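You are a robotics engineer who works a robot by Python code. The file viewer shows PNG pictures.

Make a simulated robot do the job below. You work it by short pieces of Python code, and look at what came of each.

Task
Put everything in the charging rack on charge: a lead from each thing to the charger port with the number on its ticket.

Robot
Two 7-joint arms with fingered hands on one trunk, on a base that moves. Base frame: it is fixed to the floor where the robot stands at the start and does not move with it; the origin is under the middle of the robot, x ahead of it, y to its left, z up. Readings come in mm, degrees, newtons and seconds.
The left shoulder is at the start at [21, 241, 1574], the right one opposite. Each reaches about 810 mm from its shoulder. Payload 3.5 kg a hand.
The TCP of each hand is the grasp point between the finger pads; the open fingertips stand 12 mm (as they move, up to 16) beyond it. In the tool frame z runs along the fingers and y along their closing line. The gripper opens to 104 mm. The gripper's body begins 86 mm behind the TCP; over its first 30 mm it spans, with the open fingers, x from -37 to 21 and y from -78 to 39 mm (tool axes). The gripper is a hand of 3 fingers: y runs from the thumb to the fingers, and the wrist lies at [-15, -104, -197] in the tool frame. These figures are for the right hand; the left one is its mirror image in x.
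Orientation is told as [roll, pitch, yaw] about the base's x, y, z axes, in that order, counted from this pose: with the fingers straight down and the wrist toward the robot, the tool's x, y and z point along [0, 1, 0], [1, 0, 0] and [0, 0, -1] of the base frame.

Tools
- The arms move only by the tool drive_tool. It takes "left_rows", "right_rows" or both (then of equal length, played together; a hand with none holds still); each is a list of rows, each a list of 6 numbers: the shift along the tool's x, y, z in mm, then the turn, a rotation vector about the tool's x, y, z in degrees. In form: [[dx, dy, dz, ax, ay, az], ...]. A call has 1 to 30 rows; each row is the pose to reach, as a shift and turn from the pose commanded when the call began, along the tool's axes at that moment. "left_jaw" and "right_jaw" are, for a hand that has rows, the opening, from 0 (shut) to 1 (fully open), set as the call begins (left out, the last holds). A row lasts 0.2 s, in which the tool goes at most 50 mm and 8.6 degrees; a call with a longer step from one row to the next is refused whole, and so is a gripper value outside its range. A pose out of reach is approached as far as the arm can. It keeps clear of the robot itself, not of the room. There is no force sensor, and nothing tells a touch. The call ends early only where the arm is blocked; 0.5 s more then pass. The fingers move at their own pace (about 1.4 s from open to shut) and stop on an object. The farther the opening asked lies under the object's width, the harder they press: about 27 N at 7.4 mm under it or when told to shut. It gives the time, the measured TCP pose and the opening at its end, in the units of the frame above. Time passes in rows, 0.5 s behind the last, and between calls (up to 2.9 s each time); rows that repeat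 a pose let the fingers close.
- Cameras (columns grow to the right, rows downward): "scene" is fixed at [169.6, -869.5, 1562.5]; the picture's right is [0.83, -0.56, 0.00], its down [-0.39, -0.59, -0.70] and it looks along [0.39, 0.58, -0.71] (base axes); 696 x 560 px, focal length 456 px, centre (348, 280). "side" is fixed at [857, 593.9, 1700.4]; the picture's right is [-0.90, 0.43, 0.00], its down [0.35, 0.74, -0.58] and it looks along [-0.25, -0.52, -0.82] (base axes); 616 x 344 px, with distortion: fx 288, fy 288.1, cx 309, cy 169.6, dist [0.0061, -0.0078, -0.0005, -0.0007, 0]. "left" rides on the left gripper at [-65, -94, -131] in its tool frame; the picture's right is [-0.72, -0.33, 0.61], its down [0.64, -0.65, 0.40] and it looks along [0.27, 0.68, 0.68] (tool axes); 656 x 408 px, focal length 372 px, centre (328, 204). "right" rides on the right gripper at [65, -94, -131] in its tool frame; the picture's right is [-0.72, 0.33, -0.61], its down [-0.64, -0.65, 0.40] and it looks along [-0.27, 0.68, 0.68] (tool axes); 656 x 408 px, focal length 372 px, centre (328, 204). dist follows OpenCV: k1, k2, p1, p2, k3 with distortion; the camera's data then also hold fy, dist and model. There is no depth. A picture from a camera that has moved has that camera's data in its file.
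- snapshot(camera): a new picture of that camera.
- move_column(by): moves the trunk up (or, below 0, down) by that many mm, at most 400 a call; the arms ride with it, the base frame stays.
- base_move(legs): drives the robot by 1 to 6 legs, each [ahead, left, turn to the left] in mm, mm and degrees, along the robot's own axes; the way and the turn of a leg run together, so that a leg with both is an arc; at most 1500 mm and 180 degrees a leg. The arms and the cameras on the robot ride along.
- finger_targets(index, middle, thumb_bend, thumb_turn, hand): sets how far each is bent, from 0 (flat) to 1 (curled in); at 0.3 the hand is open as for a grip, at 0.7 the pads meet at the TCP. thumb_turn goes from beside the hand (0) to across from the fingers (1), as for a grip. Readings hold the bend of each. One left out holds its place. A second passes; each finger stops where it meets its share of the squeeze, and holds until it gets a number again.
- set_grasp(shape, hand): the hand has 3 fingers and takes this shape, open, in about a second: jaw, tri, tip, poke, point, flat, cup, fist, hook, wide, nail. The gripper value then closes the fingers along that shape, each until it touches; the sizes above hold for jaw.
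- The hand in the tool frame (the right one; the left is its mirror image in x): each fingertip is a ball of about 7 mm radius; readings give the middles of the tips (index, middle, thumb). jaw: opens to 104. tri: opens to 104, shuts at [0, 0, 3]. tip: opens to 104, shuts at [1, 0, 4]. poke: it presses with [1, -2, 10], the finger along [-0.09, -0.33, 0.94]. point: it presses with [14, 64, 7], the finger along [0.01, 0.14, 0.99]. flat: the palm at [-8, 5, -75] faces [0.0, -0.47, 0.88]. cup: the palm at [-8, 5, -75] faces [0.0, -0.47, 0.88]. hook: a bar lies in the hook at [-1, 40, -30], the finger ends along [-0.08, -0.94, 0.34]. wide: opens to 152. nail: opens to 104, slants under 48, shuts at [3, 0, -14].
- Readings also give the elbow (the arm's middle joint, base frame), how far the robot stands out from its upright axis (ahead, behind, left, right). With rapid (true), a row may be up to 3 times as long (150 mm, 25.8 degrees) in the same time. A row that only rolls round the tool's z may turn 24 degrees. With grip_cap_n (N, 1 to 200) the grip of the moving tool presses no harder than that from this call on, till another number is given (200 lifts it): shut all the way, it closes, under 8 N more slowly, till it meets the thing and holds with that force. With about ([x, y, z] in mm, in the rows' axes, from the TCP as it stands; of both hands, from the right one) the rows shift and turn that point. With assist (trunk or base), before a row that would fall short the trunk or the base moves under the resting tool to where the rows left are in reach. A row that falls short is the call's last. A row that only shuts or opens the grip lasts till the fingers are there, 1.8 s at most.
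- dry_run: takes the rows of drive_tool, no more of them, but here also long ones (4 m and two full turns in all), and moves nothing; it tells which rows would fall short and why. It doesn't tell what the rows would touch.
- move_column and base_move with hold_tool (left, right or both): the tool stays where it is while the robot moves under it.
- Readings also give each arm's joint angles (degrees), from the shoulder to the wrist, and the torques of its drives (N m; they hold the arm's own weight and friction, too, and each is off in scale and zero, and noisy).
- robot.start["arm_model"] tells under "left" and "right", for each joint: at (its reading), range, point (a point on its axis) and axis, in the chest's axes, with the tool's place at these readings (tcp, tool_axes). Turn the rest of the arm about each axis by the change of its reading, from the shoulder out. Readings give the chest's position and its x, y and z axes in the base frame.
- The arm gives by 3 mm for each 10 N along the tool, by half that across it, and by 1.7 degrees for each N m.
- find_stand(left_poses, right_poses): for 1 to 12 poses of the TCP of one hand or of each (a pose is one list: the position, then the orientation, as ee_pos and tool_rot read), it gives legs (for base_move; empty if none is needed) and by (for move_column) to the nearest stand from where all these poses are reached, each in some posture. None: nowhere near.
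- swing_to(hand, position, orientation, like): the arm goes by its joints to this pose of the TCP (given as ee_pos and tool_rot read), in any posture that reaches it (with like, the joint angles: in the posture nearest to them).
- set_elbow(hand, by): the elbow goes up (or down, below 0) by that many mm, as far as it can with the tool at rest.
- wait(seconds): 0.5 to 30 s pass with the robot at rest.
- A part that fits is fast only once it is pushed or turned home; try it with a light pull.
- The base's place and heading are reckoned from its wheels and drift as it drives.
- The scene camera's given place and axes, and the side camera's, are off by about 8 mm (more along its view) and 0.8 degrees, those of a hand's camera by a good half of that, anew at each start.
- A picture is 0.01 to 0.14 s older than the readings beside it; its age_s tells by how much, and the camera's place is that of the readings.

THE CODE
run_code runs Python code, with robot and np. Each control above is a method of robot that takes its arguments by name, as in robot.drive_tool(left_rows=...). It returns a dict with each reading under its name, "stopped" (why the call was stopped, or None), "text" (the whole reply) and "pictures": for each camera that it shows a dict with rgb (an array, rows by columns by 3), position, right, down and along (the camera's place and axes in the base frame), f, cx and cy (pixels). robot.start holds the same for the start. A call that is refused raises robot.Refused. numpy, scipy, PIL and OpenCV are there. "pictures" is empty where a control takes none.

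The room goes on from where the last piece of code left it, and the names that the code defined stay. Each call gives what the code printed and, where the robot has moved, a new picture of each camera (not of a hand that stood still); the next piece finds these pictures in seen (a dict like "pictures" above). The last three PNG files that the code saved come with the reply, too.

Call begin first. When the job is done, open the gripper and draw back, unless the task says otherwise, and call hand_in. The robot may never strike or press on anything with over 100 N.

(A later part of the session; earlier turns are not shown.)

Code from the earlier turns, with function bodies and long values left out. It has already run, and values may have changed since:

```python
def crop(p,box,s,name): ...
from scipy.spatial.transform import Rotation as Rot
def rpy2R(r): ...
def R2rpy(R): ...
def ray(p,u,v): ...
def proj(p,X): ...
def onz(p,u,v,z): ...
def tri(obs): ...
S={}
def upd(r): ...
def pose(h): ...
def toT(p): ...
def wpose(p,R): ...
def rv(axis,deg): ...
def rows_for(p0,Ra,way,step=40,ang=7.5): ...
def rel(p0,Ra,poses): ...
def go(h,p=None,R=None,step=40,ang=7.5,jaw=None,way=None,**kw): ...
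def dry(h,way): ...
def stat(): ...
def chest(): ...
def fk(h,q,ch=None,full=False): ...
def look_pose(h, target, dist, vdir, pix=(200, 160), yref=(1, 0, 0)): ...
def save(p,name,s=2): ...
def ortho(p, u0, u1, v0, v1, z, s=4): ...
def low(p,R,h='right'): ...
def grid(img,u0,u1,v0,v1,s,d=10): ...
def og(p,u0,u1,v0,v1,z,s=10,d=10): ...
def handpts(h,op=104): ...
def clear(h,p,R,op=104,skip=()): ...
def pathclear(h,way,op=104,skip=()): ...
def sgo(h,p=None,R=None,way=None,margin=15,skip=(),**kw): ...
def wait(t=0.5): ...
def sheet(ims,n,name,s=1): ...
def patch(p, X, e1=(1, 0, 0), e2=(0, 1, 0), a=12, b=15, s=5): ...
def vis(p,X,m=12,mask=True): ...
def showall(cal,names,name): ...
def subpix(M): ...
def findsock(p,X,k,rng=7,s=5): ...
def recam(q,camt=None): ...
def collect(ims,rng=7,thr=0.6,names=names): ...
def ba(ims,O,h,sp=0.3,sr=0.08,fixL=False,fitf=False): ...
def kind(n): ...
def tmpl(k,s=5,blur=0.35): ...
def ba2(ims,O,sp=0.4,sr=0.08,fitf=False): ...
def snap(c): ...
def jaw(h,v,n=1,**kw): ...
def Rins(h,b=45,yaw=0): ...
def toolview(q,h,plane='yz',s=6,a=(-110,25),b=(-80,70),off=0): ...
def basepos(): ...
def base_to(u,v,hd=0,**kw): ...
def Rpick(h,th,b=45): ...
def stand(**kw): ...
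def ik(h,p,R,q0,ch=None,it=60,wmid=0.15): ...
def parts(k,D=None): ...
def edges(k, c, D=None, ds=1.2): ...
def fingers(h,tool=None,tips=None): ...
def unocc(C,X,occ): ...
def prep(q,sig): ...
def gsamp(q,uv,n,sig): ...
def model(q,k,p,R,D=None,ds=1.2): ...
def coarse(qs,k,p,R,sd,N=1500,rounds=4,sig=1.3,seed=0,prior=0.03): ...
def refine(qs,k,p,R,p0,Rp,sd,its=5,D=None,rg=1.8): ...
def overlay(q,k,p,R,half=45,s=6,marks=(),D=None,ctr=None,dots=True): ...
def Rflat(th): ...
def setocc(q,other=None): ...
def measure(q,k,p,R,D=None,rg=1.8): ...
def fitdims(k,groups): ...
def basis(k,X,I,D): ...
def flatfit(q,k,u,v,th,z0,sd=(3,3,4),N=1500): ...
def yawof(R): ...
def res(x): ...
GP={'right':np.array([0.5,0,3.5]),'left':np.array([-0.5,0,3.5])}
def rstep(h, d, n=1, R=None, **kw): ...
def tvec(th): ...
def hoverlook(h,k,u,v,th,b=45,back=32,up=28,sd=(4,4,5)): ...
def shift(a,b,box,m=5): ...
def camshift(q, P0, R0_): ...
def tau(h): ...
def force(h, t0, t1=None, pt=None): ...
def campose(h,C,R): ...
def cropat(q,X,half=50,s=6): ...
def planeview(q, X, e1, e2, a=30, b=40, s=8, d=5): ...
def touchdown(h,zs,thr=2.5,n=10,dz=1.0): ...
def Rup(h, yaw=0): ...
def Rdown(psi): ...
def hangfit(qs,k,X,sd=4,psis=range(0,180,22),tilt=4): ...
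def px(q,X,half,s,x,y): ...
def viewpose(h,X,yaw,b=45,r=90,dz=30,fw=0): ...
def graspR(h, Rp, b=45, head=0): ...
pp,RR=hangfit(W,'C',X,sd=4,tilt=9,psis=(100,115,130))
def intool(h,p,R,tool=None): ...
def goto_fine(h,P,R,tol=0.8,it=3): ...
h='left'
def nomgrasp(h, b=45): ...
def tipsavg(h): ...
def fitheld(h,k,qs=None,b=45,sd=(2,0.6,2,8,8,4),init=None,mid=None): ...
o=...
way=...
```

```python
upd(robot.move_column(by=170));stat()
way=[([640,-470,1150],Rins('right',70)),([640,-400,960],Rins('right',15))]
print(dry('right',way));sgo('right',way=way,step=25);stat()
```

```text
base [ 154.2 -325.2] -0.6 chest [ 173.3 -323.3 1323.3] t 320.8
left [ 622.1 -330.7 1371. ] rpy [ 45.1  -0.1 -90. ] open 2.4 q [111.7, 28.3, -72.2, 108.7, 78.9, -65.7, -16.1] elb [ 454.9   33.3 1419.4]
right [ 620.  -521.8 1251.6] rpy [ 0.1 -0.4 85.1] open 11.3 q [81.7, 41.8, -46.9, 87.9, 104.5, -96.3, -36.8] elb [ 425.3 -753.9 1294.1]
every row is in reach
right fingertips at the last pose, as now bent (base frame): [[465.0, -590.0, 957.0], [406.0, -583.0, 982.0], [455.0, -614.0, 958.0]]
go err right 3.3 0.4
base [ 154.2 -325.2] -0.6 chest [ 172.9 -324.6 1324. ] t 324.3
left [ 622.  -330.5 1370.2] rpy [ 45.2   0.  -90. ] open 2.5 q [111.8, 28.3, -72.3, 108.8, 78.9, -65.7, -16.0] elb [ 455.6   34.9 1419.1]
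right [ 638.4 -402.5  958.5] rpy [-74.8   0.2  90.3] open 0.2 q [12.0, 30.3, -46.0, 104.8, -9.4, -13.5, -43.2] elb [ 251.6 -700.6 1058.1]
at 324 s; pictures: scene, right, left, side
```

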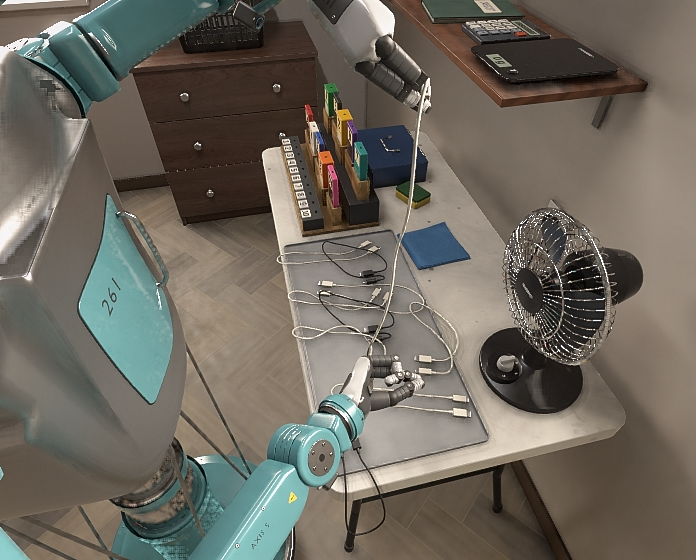

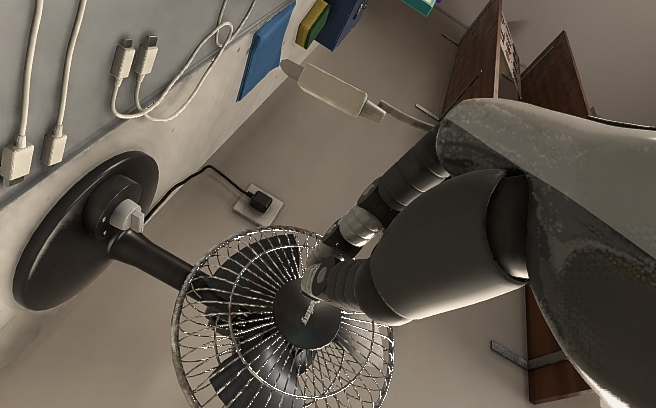

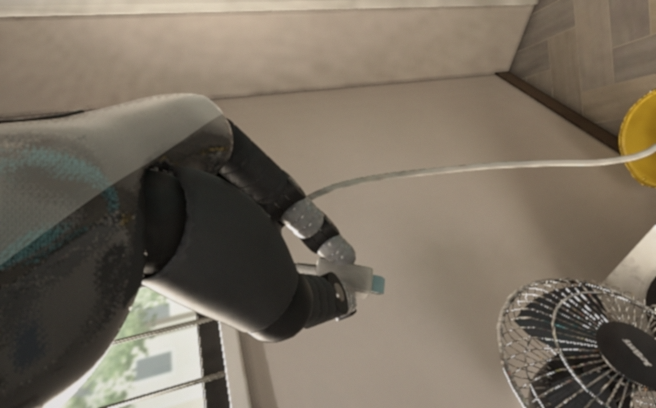

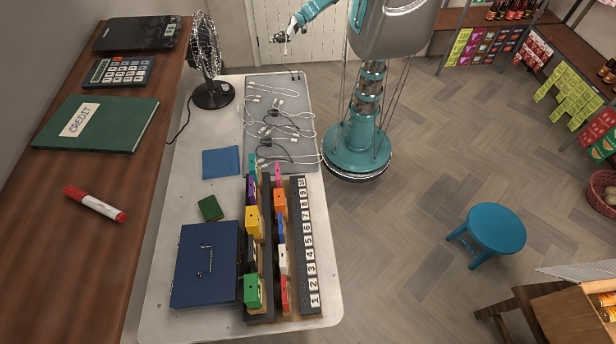

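```python
pr,Rr=pose('right');go('right',pr+[0,-60,0],step=20);jaw('right',0.3,grip_cap_n=200);wait(2)
q0=snap('right');pl,Rl,o=fitheld('left','C',sd=(2,0.6,2,8,20,8))
sgo('right',[600,-480,990],Rins('right',45,-10),step=20);wait(1);q1=snap('right')
sheet([q0,q1,o[0]],3,'a.png')
```

```text
held left offs(a,w,n) [0.4 2.5 0.3] rot [  2.5 -73.7  -3.9] 2.71 0.19 14 [1.9 0.6 1.9 7.3 5.3 6.2]
at 335 s; pictures: scene, right, side, a.png
```

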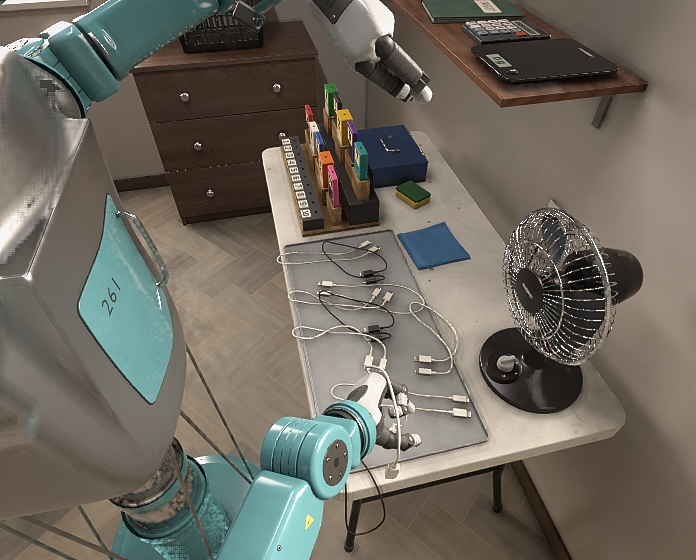

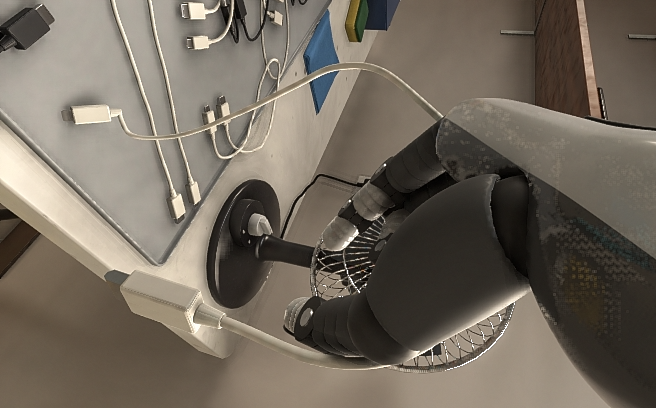

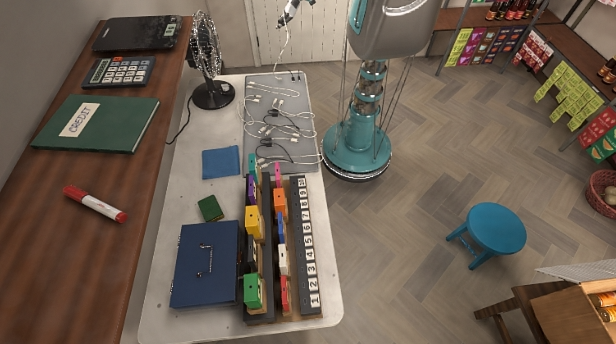

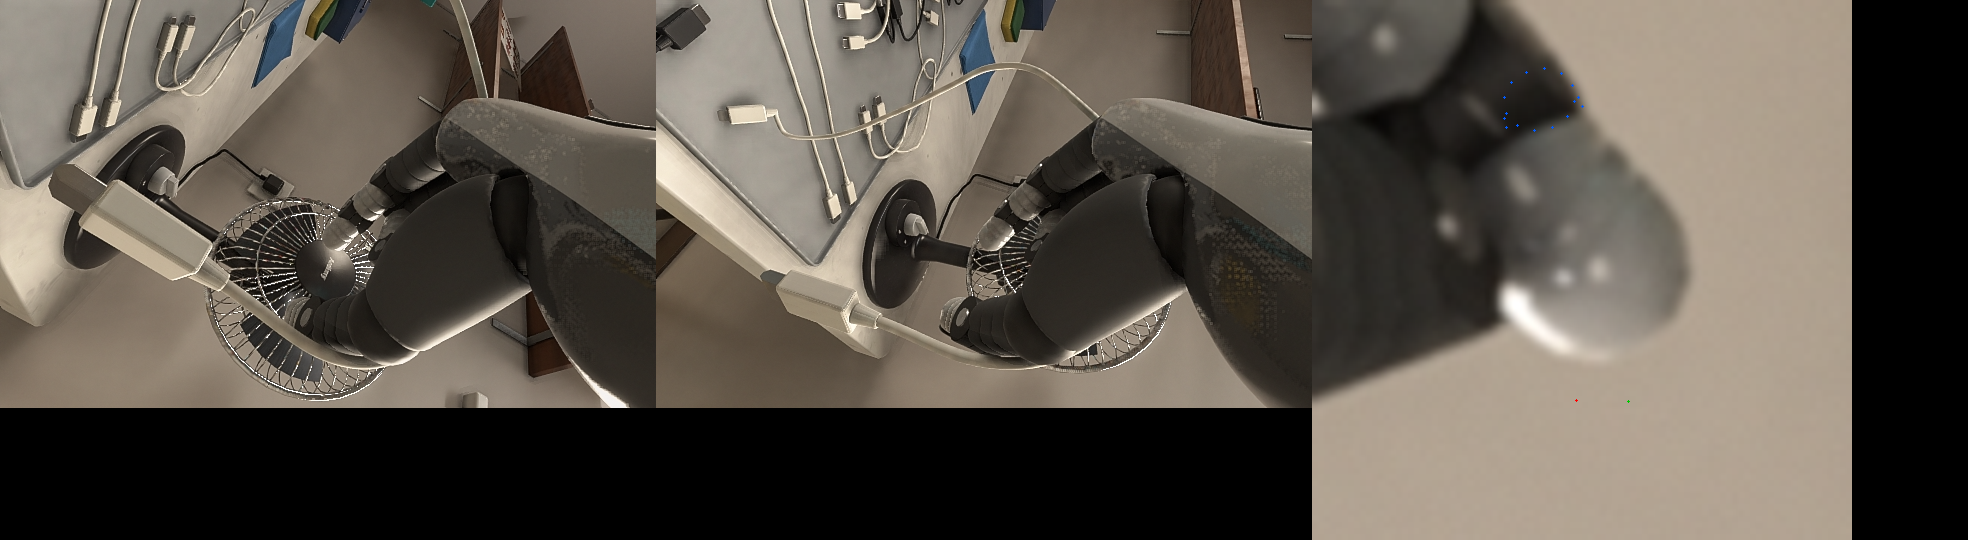

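```python
print(S['left_opening'],S['left_fingertips'])
jaw('left',0.27,grip_cap_n=10)
go('right',way=[([600,-430,1020],pose('right')[1]),([640,-400,1100],pose('right')[1])],step=8);wait(1)
sgo('left',way=[([600,-150,1250],Rins('left')),([600,-170,1000],Rins('left'))]);wait(1);stat()
```

```text
0.0 [[-5.3, -14.0, -4.7], [9.2, -0.9, -56.7], [6.4, 8.3, -3.9]]
base [ 154.2 -325.2] -0.6 chest [ 173.  -324.5 1319.3] t 345.9
left [ 599.5 -170.5 1000.3] rpy [ 44.8   0.2 -90. ] open 26.6 q [56.3, 61.8, -83.5, 124.0, 28.5, -28.1, -19.4] elb [ 332.6  166.3 1222.6]
right [ 639.8 -399.9 1098.8] rpy [-45.3  -0.1  79.9] open 31.7 q [44.9, 32.1, -49.6, 124.2, 31.0, -69.1, -28.1] elb [ 381.2 -710.1 1133.1]
at 346 s; pictures: scene, right, left, side
```

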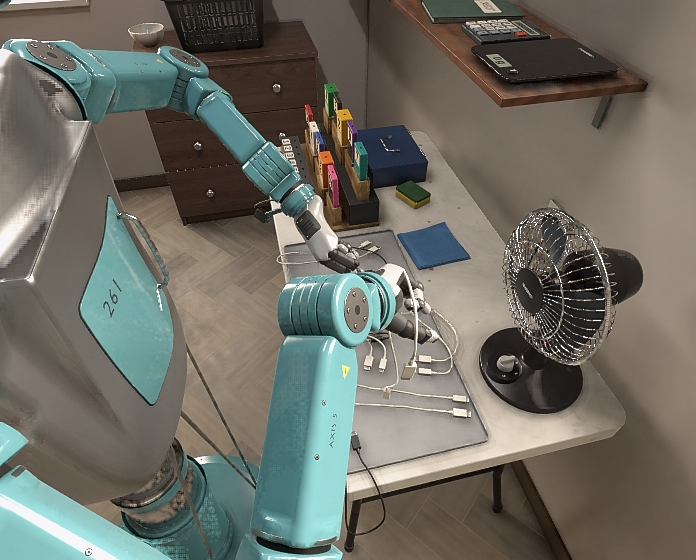

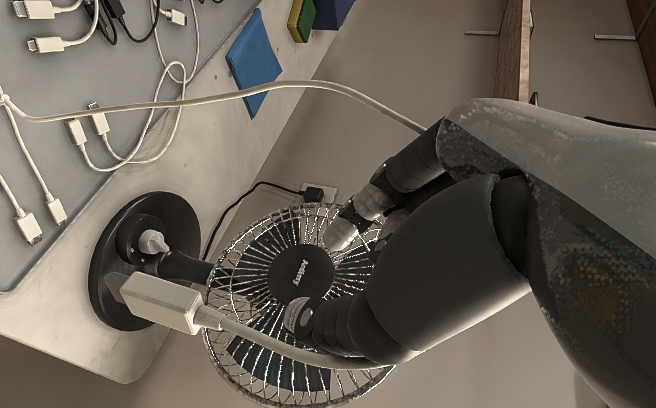

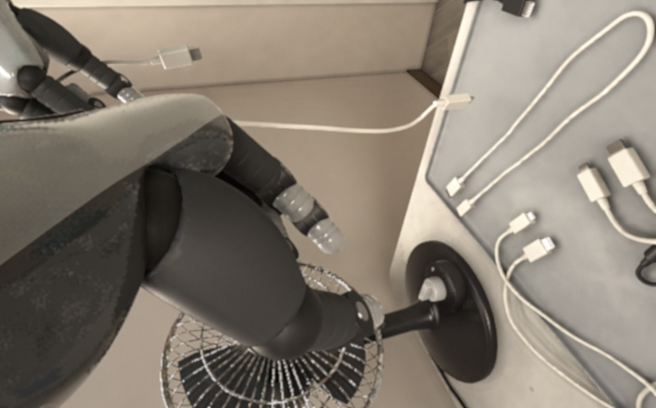

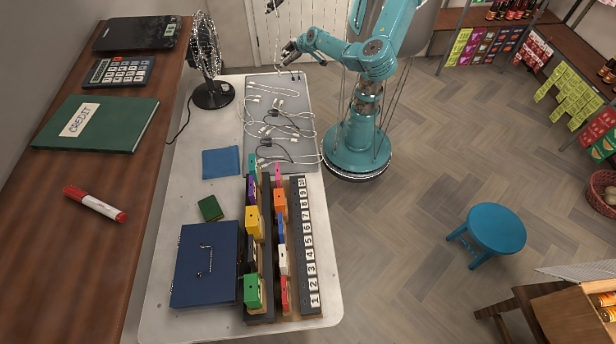

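```python
ql=snap('left');qsc=snap('scene')
X,e=tri([(ql,458,101),(qsc,387,392)]);print(X,e)
go('right',pose('right')[0]+[0,0,50],step=8);X=X+[0,0,50]
W=[]
sgo('left',*viewpose('left',X,10,r=110),step=25);wait(1.5);W.append(setocc(snap('left')))
sgo('left',way=[viewpose('left',X,-15,r=110),viewpose('left',X,-40,r=110)],step=20);wait(1.5);W.append(setocc(snap('left')))
sheet([cropat(q,X,70,4) for q in W],2,'a.png')
```

```text
[ 628.  -341.4  816.8] [7.3, 7.3]
at 354 s; pictures: scene, right, left, side, a.png
```

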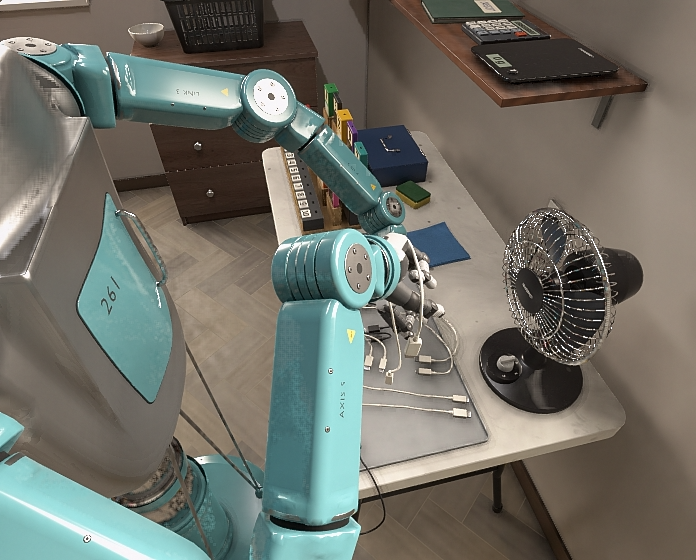

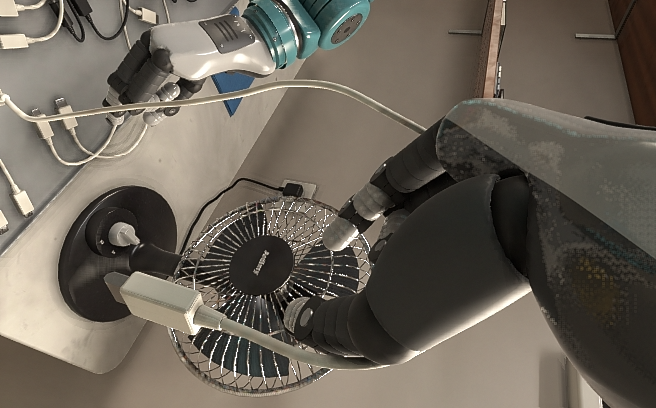

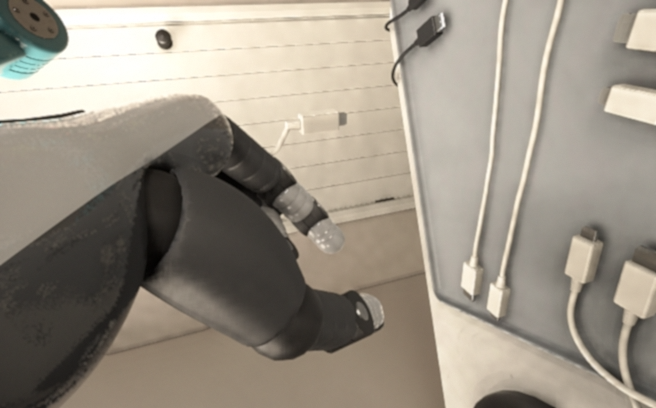

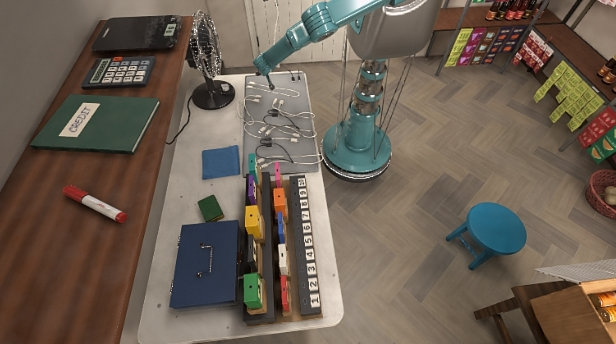

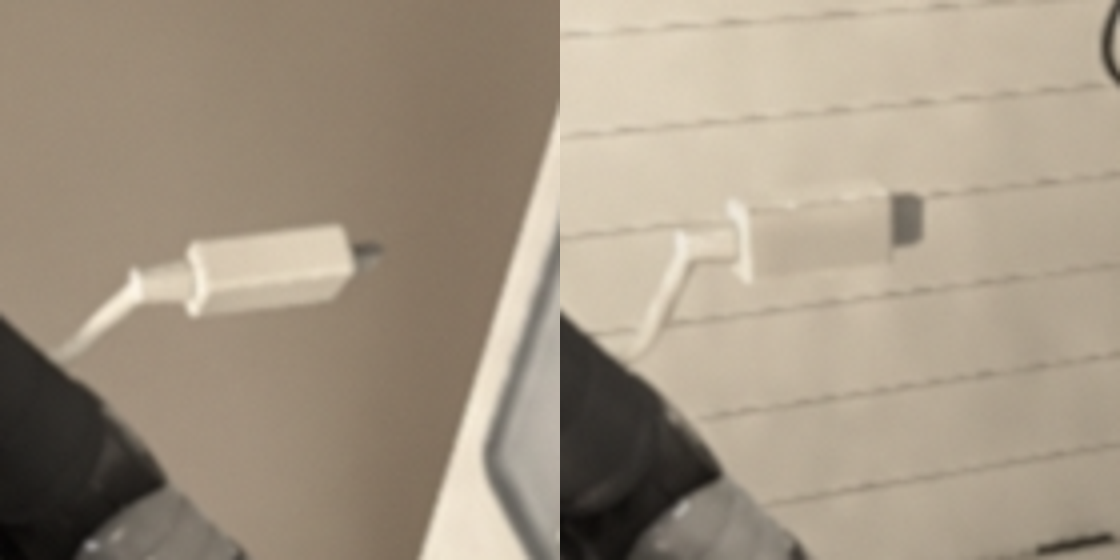

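```python
X=tri([px(W[0],X,70,4,270,268),px(W[1],X,70,4,812-560,235)]);print(X);X=X[0]
pp,RR=hangfit(W,'C',X,sd=1.5,tilt=9,psis=(140,160,0))
def turn_about(h,C,deg,ang=3,shift=(0,0,0)):
    p,R=pose(h);n=int(np.ceil(abs(deg)/ang));C=np.array(C,float)
    way=[(C+rv([0,0,1],deg*i/n)@(p-C)+np.array(shift)*i/n,rv([0,0,1],deg*i/n)@R) for i in range(1,n+1)]
    return way
way=turn_about('right',pp,60,shift=(-20,0,0));print(dry('right',way[4::5]))
sgo('left',*viewpose('left',X,-40,r=140));sgo('right',way=way);wait(2)
X=pp+[-20,0,0];W=[setocc(snap('left'))]
sgo('left',way=[viewpose('left',X,-15,r=120),viewpose('left',X,15,r=110)],step=20);wait(1.5);W.append(setocc(snap('left')))
sheet([cropat(q,X,70,4) for q in W],2,'a.png')
```

```text
(array([ 620.2, -336.9,  872. ]), [0.4, 0.4])
hang [ 619.5 -335.3  873. ] axis [0.01, -0.03, -1.0] psi 150.8 [(160, np.float64(3.12)), (140, np.float64(3.11)), (0, np.float64(2.98))] 0.24 [0.1 0.1 0.1 1.  0.5 0.6]
every row is in reach
right fingertips at the last pose, as now bent (base frame): [[492.0, -538.0, 1146.0], [480.0, -577.0, 1189.0], [515.0, -580.0, 1147.0]]
go err left 3.4 0.2
at 366 s; pictures: scene, right, left, side, a.png
```

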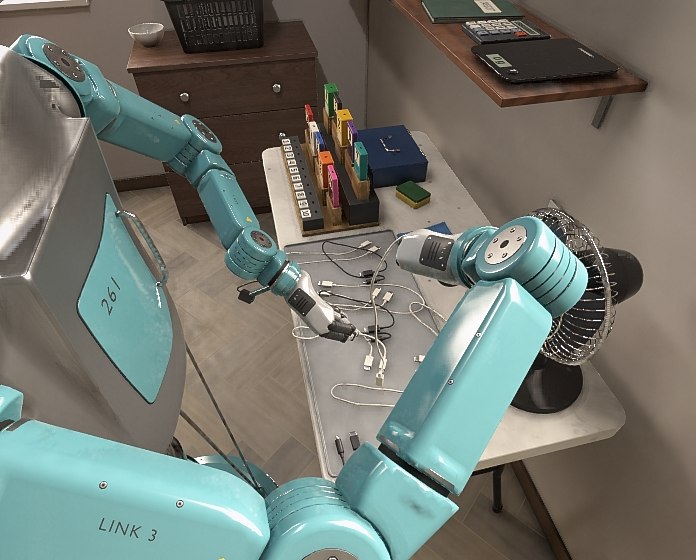

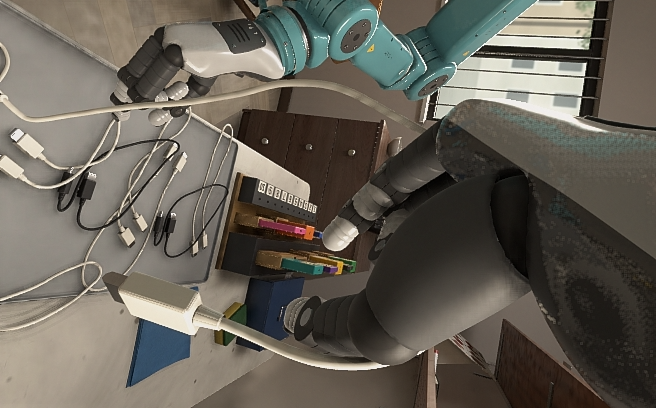

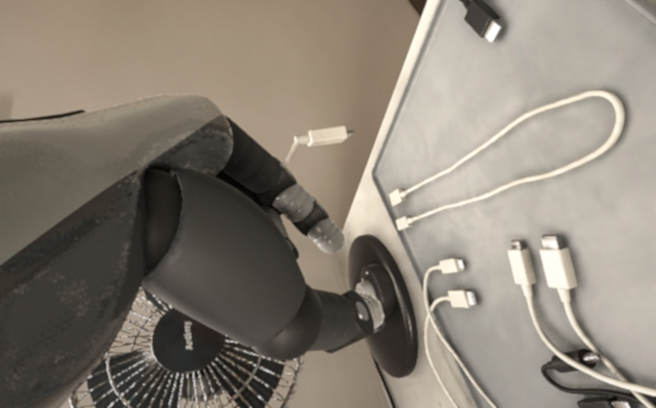

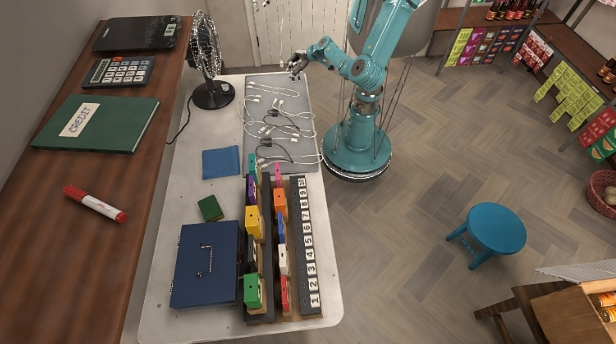

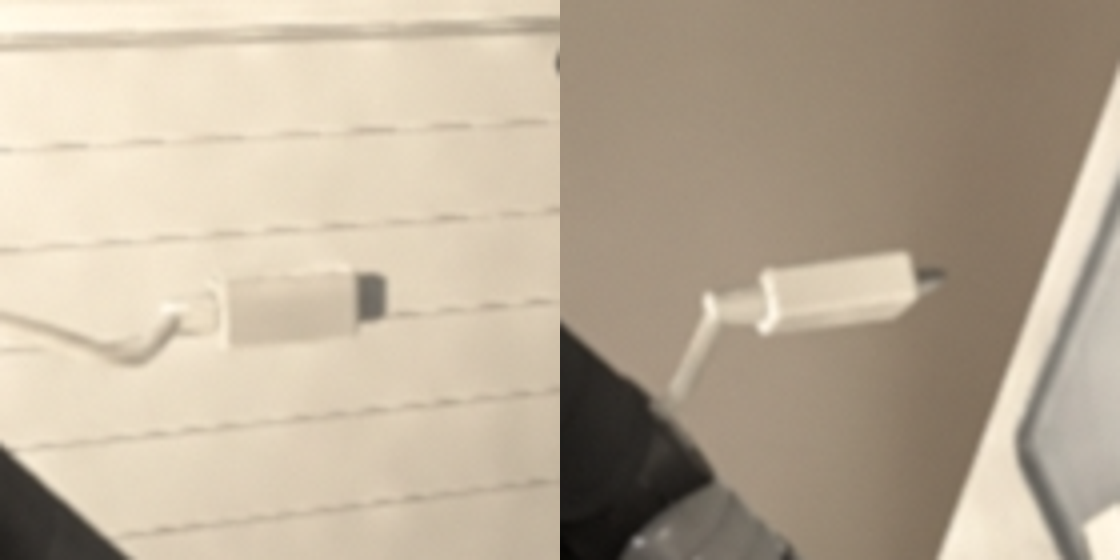

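```python
X=tri([px(W[0],X,70,4,288,307),px(W[1],X,70,4,840-560,292)]);print(X);X=X[0]
pp,RR=hangfit(W,'C',X,sd=1.5,tilt=9,psis=(140,160,0,20,40))
sheet([overlay(q,'C',pp,RR,50,6) for q in W],2,'a.png')
Rg,n=graspR('left',RR,head=30);Pg=pp-Rg@GP['left'];print(R2rpy(Rg),n,dry('left',[(Pg-60*n,Rg),(Pg,Rg)]));stat()
```

```text
(array([ 603.7, -336.8,  872.4]), [0.1, 0.1])
hang [ 603.5 -336.3  873.5] axis [-0.02, -0.01, -1.0] psi 151.2 [(160, np.float64(3.18)), (140, np.float64(3.15)), (0, np.float64(3.07))] 0.33 [0.1 0.1 0.1 0.9 0.5 0.7]
[ 44.1   0.5 -28.8] [ 0.5  0.9 -0. ] every row is in reach
left fingertips at the last pose, as now bent (base frame): [[463.0, -542.0, 872.0], [425.0, -543.0, 915.0], [434.0, -510.0, 873.0]]
base [ 154.2 -325.2] -0.6 chest [ 171.4 -323.4 1324.4] t 365.8
left [ 570.  -227.8  905.5] rpy [ 45.   0. -75.] open 26.7 q [36.0, 42.0, -81.6, 115.6, -11.8, -47.0, 9.0] elb [ 333.8   97.1 1122.4]
right [ 666.5 -348.8 1150.5] rpy [-45.1  -0.4 140.1] open 31.7 q [63.8, 22.8, -45.5, 81.4, 100.7, -79.3, -110.3] elb [ 450.1 -665.4 1200.3]
at 366 s; pictures: scene, side, a.png
```

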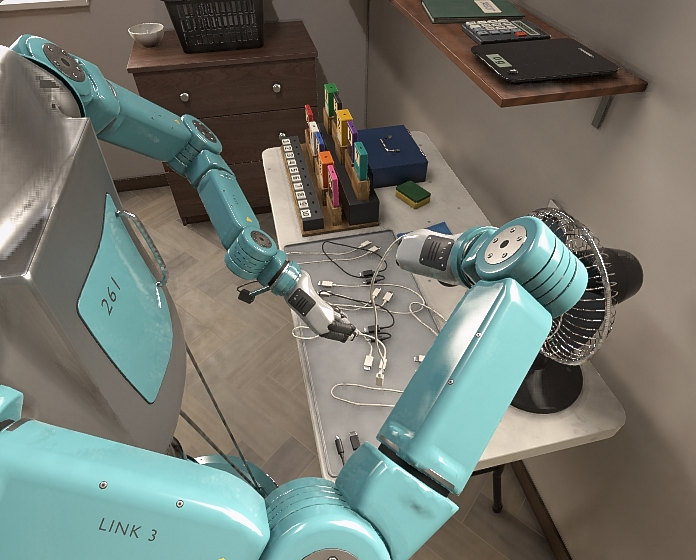

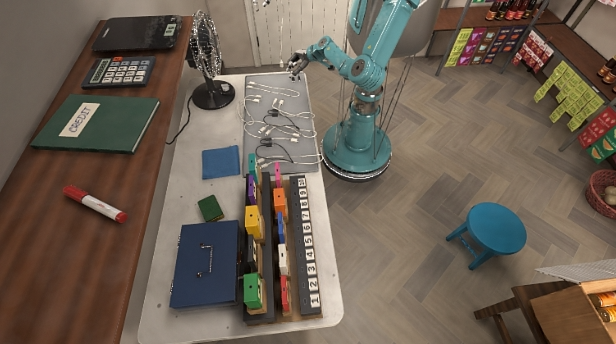

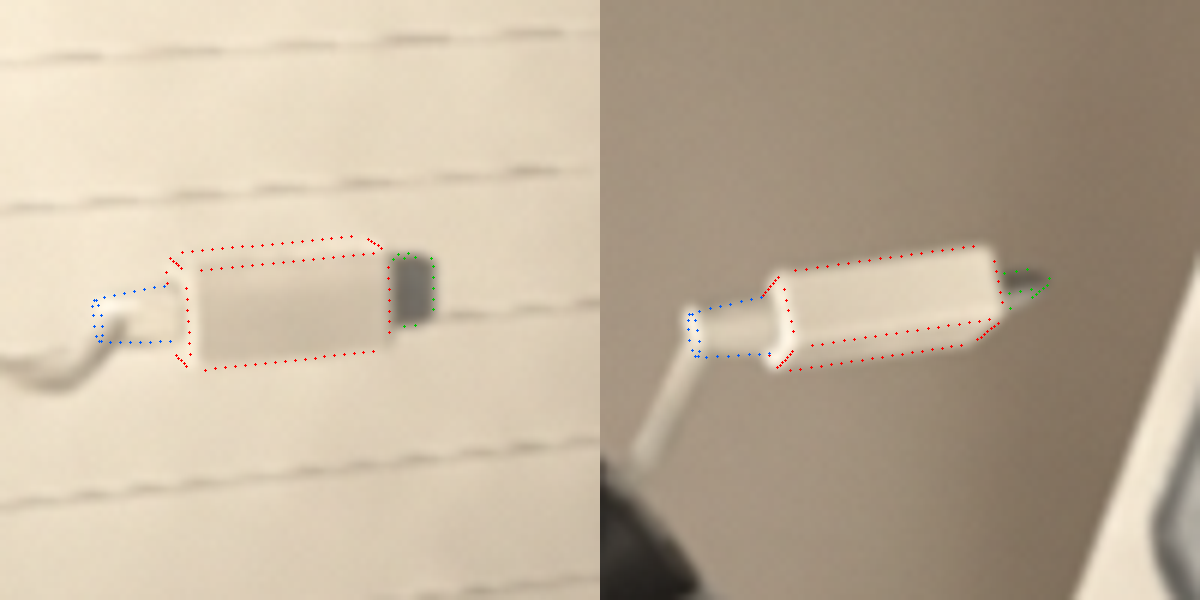

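```python
h='left'
def airgrasp(h,k,pp,RR,Rg,n,cap=10,a=0):
    Pg=pp+a*RR[:,0]-Rg@GP[h]
    go(h,Pg-25*n,Rg,step=12);goto_fine(h,Pg-25*n,Rg,it=1);rstep(h,Pg-pose(h)[0],3,Rg);wait(1)
    q=setocc(snap(h));p2,R2,s_=coarse([q],k,pp,RR,[1,1,1,3*(k!='R'),2,2]);p2,R2,inf=refine([q],k,p2,R2,pp,RR,[.7,.7,.7,3*(k!='R'),2,2])
    pt,Rt=pose(h);d=p2+a*RR[:,0]-pt-Rt@GP[h];print('moved',RR.T@(p2-pp),'off',RR.T@d,round(s_,2),inf['rms'])
    o=[overlay(q,k,p2,R2,45,6)]
    if np.linalg.norm(d)>0.7: rstep(h,d)
    jaw(h,0,n=3,grip_cap_n=5);jaw(h,0,n=3,grip_cap_n=cap);wait(0.5);print(S[h+'_opening'],S[h+'_fingertips'])
    return o
sgo(h,way=[([510,-290,900],Rins(h,45,35)),(Pg-70*n+[-25,0,0],Rg),(Pg-55*n,Rg)],step=20);stat()
o=airgrasp(h,'C',pp,RR,Rg,n)
pl,Rl,oo=fitheld(h,'C');sheet(o+oo,2,'a.png')
```

```text
base [ 154.2 -325.2] -0.6 chest [ 171.5 -323.6 1324.6] t 369.6
left [ 578.  -385.9  876.2] rpy [ 44.2   1.  -28.9] open 26.7 q [43.4, -13.2, -92.3, 64.1, -11.8, -90.1, 44.6] elb [ 377.2 -179.6 1104.3]
right [ 666.5 -349.  1150.5] rpy [-45.1  -0.4 140.1] open 31.7 q [63.8, 22.8, -45.5, 81.4, 100.7, -79.3, -110.3] elb [ 445.1 -664.3 1201.1]
moved [ 0.4  0.3 -2.6] off [-0.   2.6 -0.8] 3.14 0.46
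7.4 [[-0.5, 9.8, 4.0], [8.7, -1.7, -57.7], [0.5, -12.0, 3.0]]
held left offs(a,w,n) [-0.4  1.  -0.9] rot [ 3.8 -3.1 -4.4] 2.89 0.45 44 [0.3 0.5 0.7 3.3 1.3 1.1]
at 377 s; pictures: scene, left, side, a.png
```

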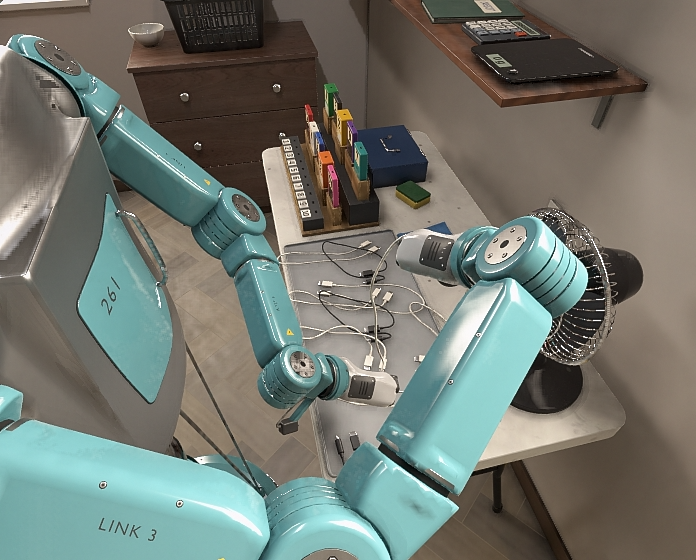

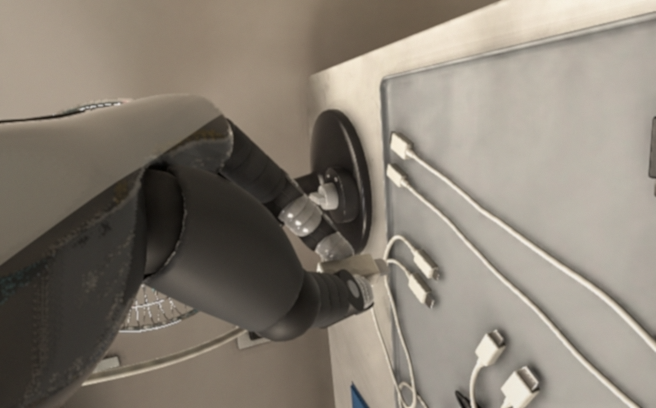

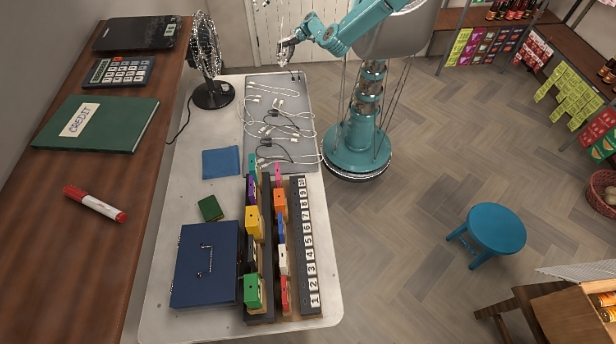

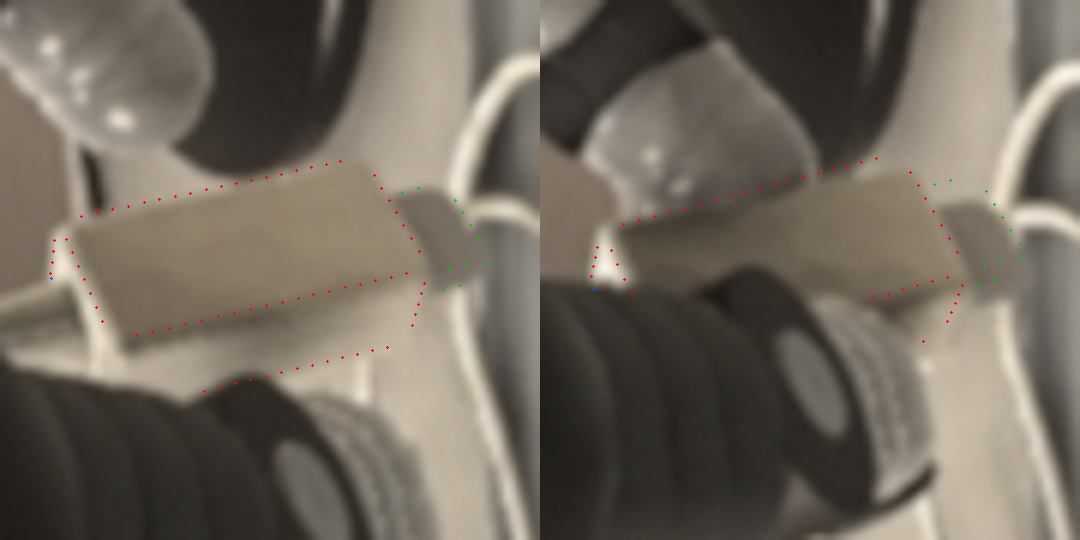

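```python
def go2(wl,wr,step=25,ang=5,**kw):
    (pl,Rl),(pr,Rr)=pose('left'),pose('right');A=[];B=[];a0,b0=(pl,Rl),(pr,Rr)
    for a,b in zip(wl,wr):
        a=(np.array(a[0],float),a[1]);b=(np.array(b[0],float),b[1])
        n=max(len(rows_for(*a0,[a],step,ang)),len(rows_for(*b0,[b],step,ang)))
        for x0,x1,out in((a0,a,A),(b0,b,B)):
            w=Rot.from_matrix(x0[1].T@x1[1]).as_rotvec()
            out+=[(x0[0]+(x1[0]-x0[0])*i/n,x0[1]@Rot.from_rotvec(w*i/n).as_matrix()) for i in range(1,n+1)]
        a0,b0=a,b
    while A:
        r=upd(robot.drive_tool(left_rows=rel(*pose('left'),A[:30]),right_rows=rel(*pose('right'),B[:30]),**kw));A=A[30:];B=B[30:]
        if r['stopped']: break
    for h,x in(('left',a0),('right',b0)):
        e=np.linalg.norm(pose(h)[0]-x[0])
        if e>5: print('go2 err',h,e)
go2([([600,-290,950],Rins('left',45,25)),([600,-230,1080],Rins('left'))],[([640,-385,1150],Rins('right',45,20)),([600,-380,1140],Rins('right'))],step=15,ang=3);wait(1)
def both():
    ql,qr=snap('left'),snap('right');fl,fr=fingers('left'),fingers('right')
    return setocc(ql,fr),setocc(qr,fl)
ql,qr=both()
pl,Rl,oo=fitheld('left','C',[ql,qr],sd=(2,1.5,2,8,8,4));sheet(oo,2,'a.png')
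```

```text
held left offs(a,w,n) [0.3 0.6 0.6] rot [-3.4 -3.   1.1] 3.53 0.39 84 [0.1 0.1 0.2 2.1 0.7 0.7]
at 383 s; pictures: scene, right, left, side, a.png
```

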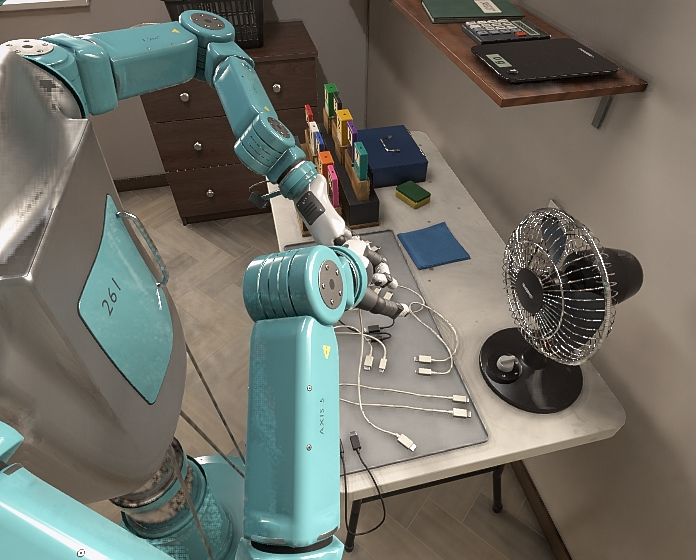

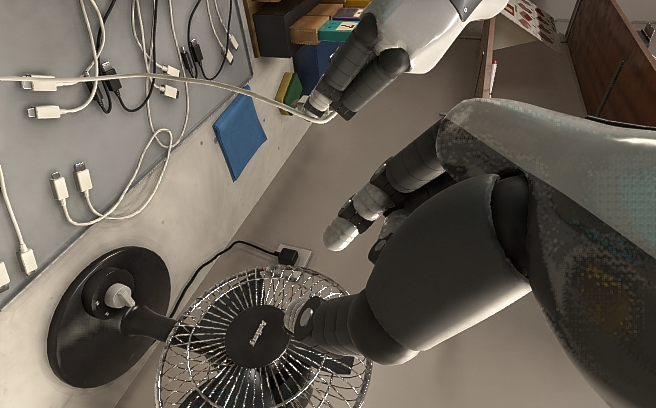

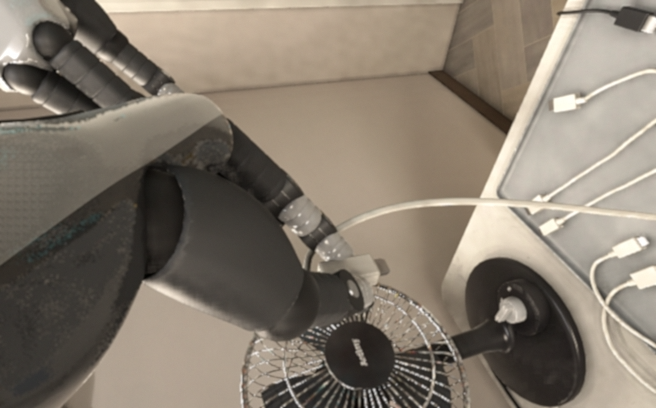

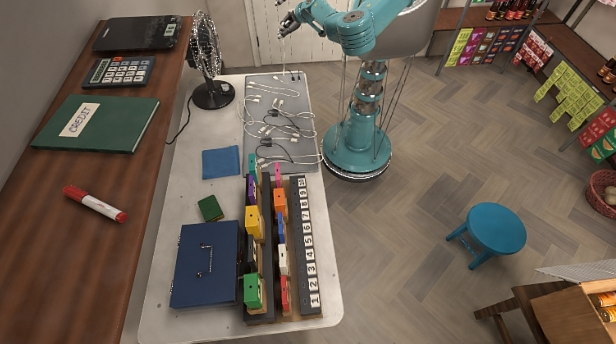

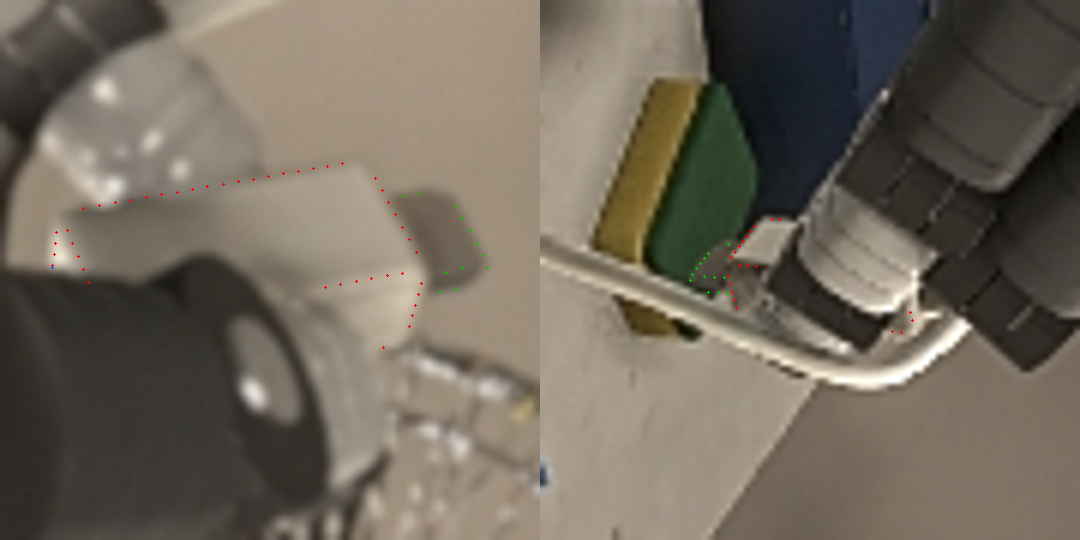

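```python
HELD={'left':('C',pl,Rl)}
sgo('right',[600,-520,1000],Rins('right'),step=25)
go('left',way=[([600,-300,1150],Rins('left')),([590,-320,1330],Rins('left'))],step=12);wait(3)
X=np.array([610,-360,900.]);W=[]
sgo('right',*viewpose('right',X,-10,r=130),step=20);wait(1);W.append(setocc(snap('right')))
sgo('right',way=[viewpose('right',X,15,r=130),viewpose('right',X,40,r=130)],step=20);wait(1);W.append(setocc(snap('right')))
sheet(W,2,'a.png')
```

```text
go err right 3.9 0.3
at 400 s; pictures: scene, right, left, side, a.png
```

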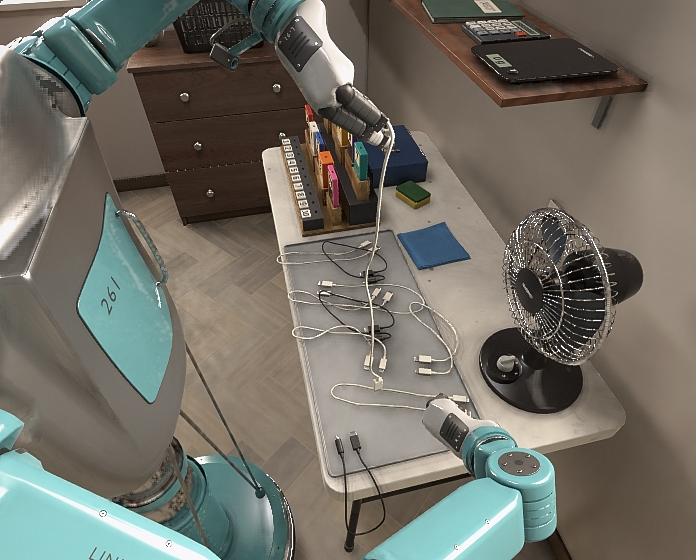

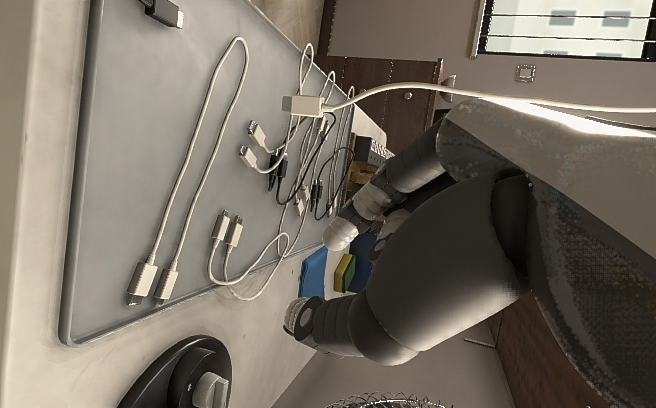

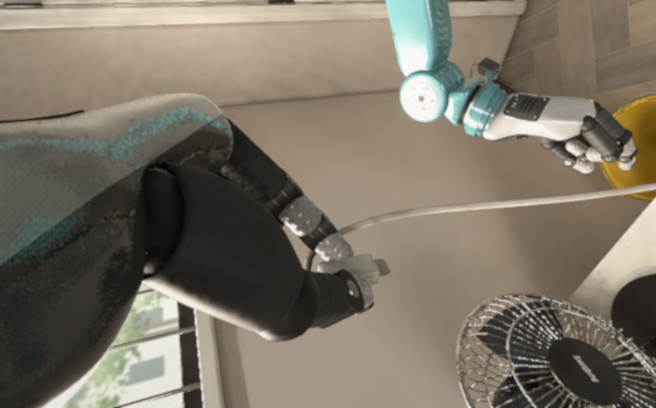

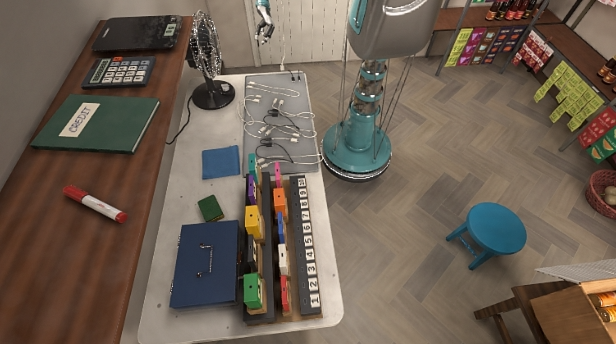

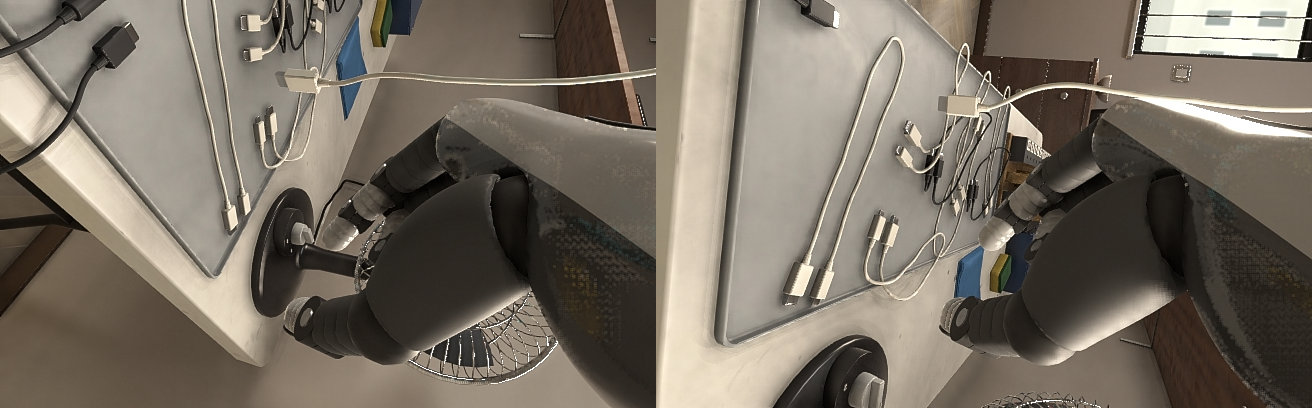

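```python
X=tri([(W[0],302,81),(W[1],307,106)]);print(X);X=X[0]
pp,RR=hangfit(W,'A',X,sd=1.2,tilt=7)
sheet([overlay(q,'A',pp,RR,45,6) for q in W],2,'a.png')
```

```text
(array([ 600.2, -332.5,  856.3]), [0.3, 0.3])
hang [ 600.5 -332.1  857. ] axis [-0.01, 0.01, -1.0] psi 9.0 [(0, np.float64(3.98)), (22, np.float64(3.98)), (176, np.float64(3.96))] 0.49 [0.1 0.1 0.1 1.2 0.6 0.4]
at 400 s; pictures: a.png
```

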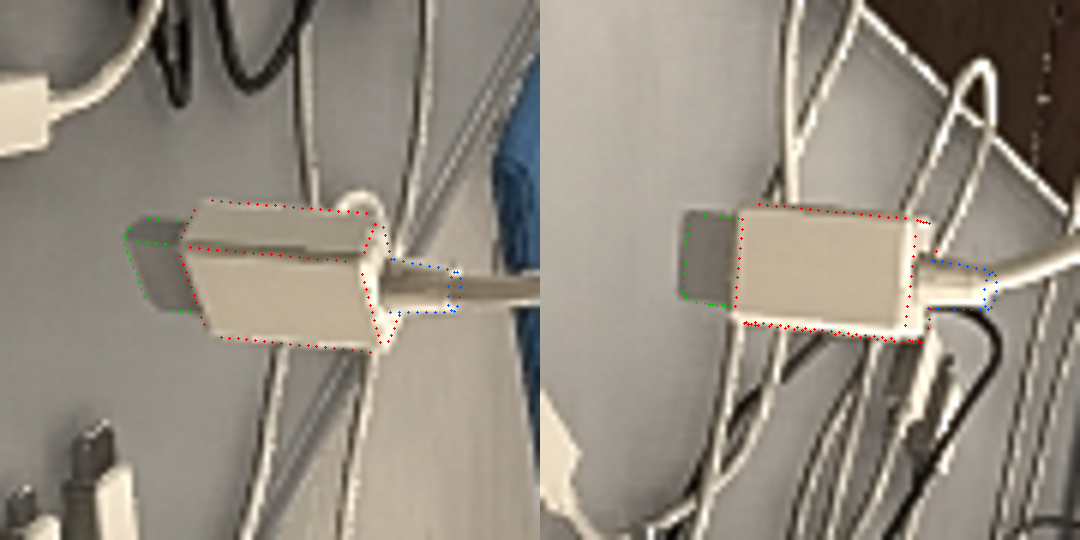

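```python
for hd in(-90,90):
    Rg,n=graspR('right',RR,head=hd);Pg=pp-Rg@GP['right'];mid=Rins('right',45,hd/3)
    print(hd,R2rpy(Rg),n,dry('right',[(pp-80*tvec(hd/3),mid),(Pg-60*n,Rg),(Pg,Rg)]))
    print(ik('right',Pg,Rg,S['right_joint angles']))
stat()
```

```text
-90 [-44.5   0.5   9. ] [ 0.2 -1.  -0. ] right hand would fall short: row 2, 3 (row 2: the arm would meet the robot's body; short by 21.0 mm and 17.0 degrees; another posture of the arm reaches the last pose; with assist the robot looks for a place from which the rows are in reach)
right fingertips at the last pose, as now bent (base frame): [[468.0, -525.0, 858.0], [448.0, -491.0, 901.0], [422.0, -515.0, 859.0]]
(array([ 29.8, -18.5, -60. ,  52.2, -40.5, -86.9,  39.3]), np.float64(2.960053373052323e-13), np.float64(4.457865344719178), array([ 328.6, -446.7, 1080.2]))
90 [ -45.5   -0.5 -171. ] [-0.2  1.   0. ] right hand would fall short: row 2, 3 (row 2: joint 7 at its end (1 is at the shoulder); short by 26.0 mm and 22.0 degrees; the last pose is in reach with the trunk moved by -150.0 mm; with assist the robot looks for a place from which the rows are in reach)
right fingertips at the last pose, as now bent (base frame): [[423.0, -515.0, 858.0], [444.0, -550.0, 900.0], [469.0, -525.0, 859.0]]
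(array([  58.8,   -1.2,  -66.9,   22.1,  100.2,  -99.6, -166.9]), np.float64(121.89563407416306), np.float64(5.050402610332412), array([ 445.2, -534.2, 1162.2]))
base [ 154.2 -325.2] -0.6 chest [ 171.6 -324.4 1323.1] t 400.3
left [ 588.4 -320.4 1331. ] rpy [ 45.   -0.1 -90.2] open 7.3 q [117.3, 34.2, -83.5, 121.1, 75.9, -57.5, -5.4] elb [ 434.9   61.5 1437.9]
right [ 696.  -458.3  928.3] rpy [-44.9  -0.1 130.1] open 31.8 q [53.8, 30.5, -63.4, 57.0, 118.0, -61.5, -147.0] elb [ 407.2 -696.7 1161. ]
at 400 s; pictures: scene, side
```

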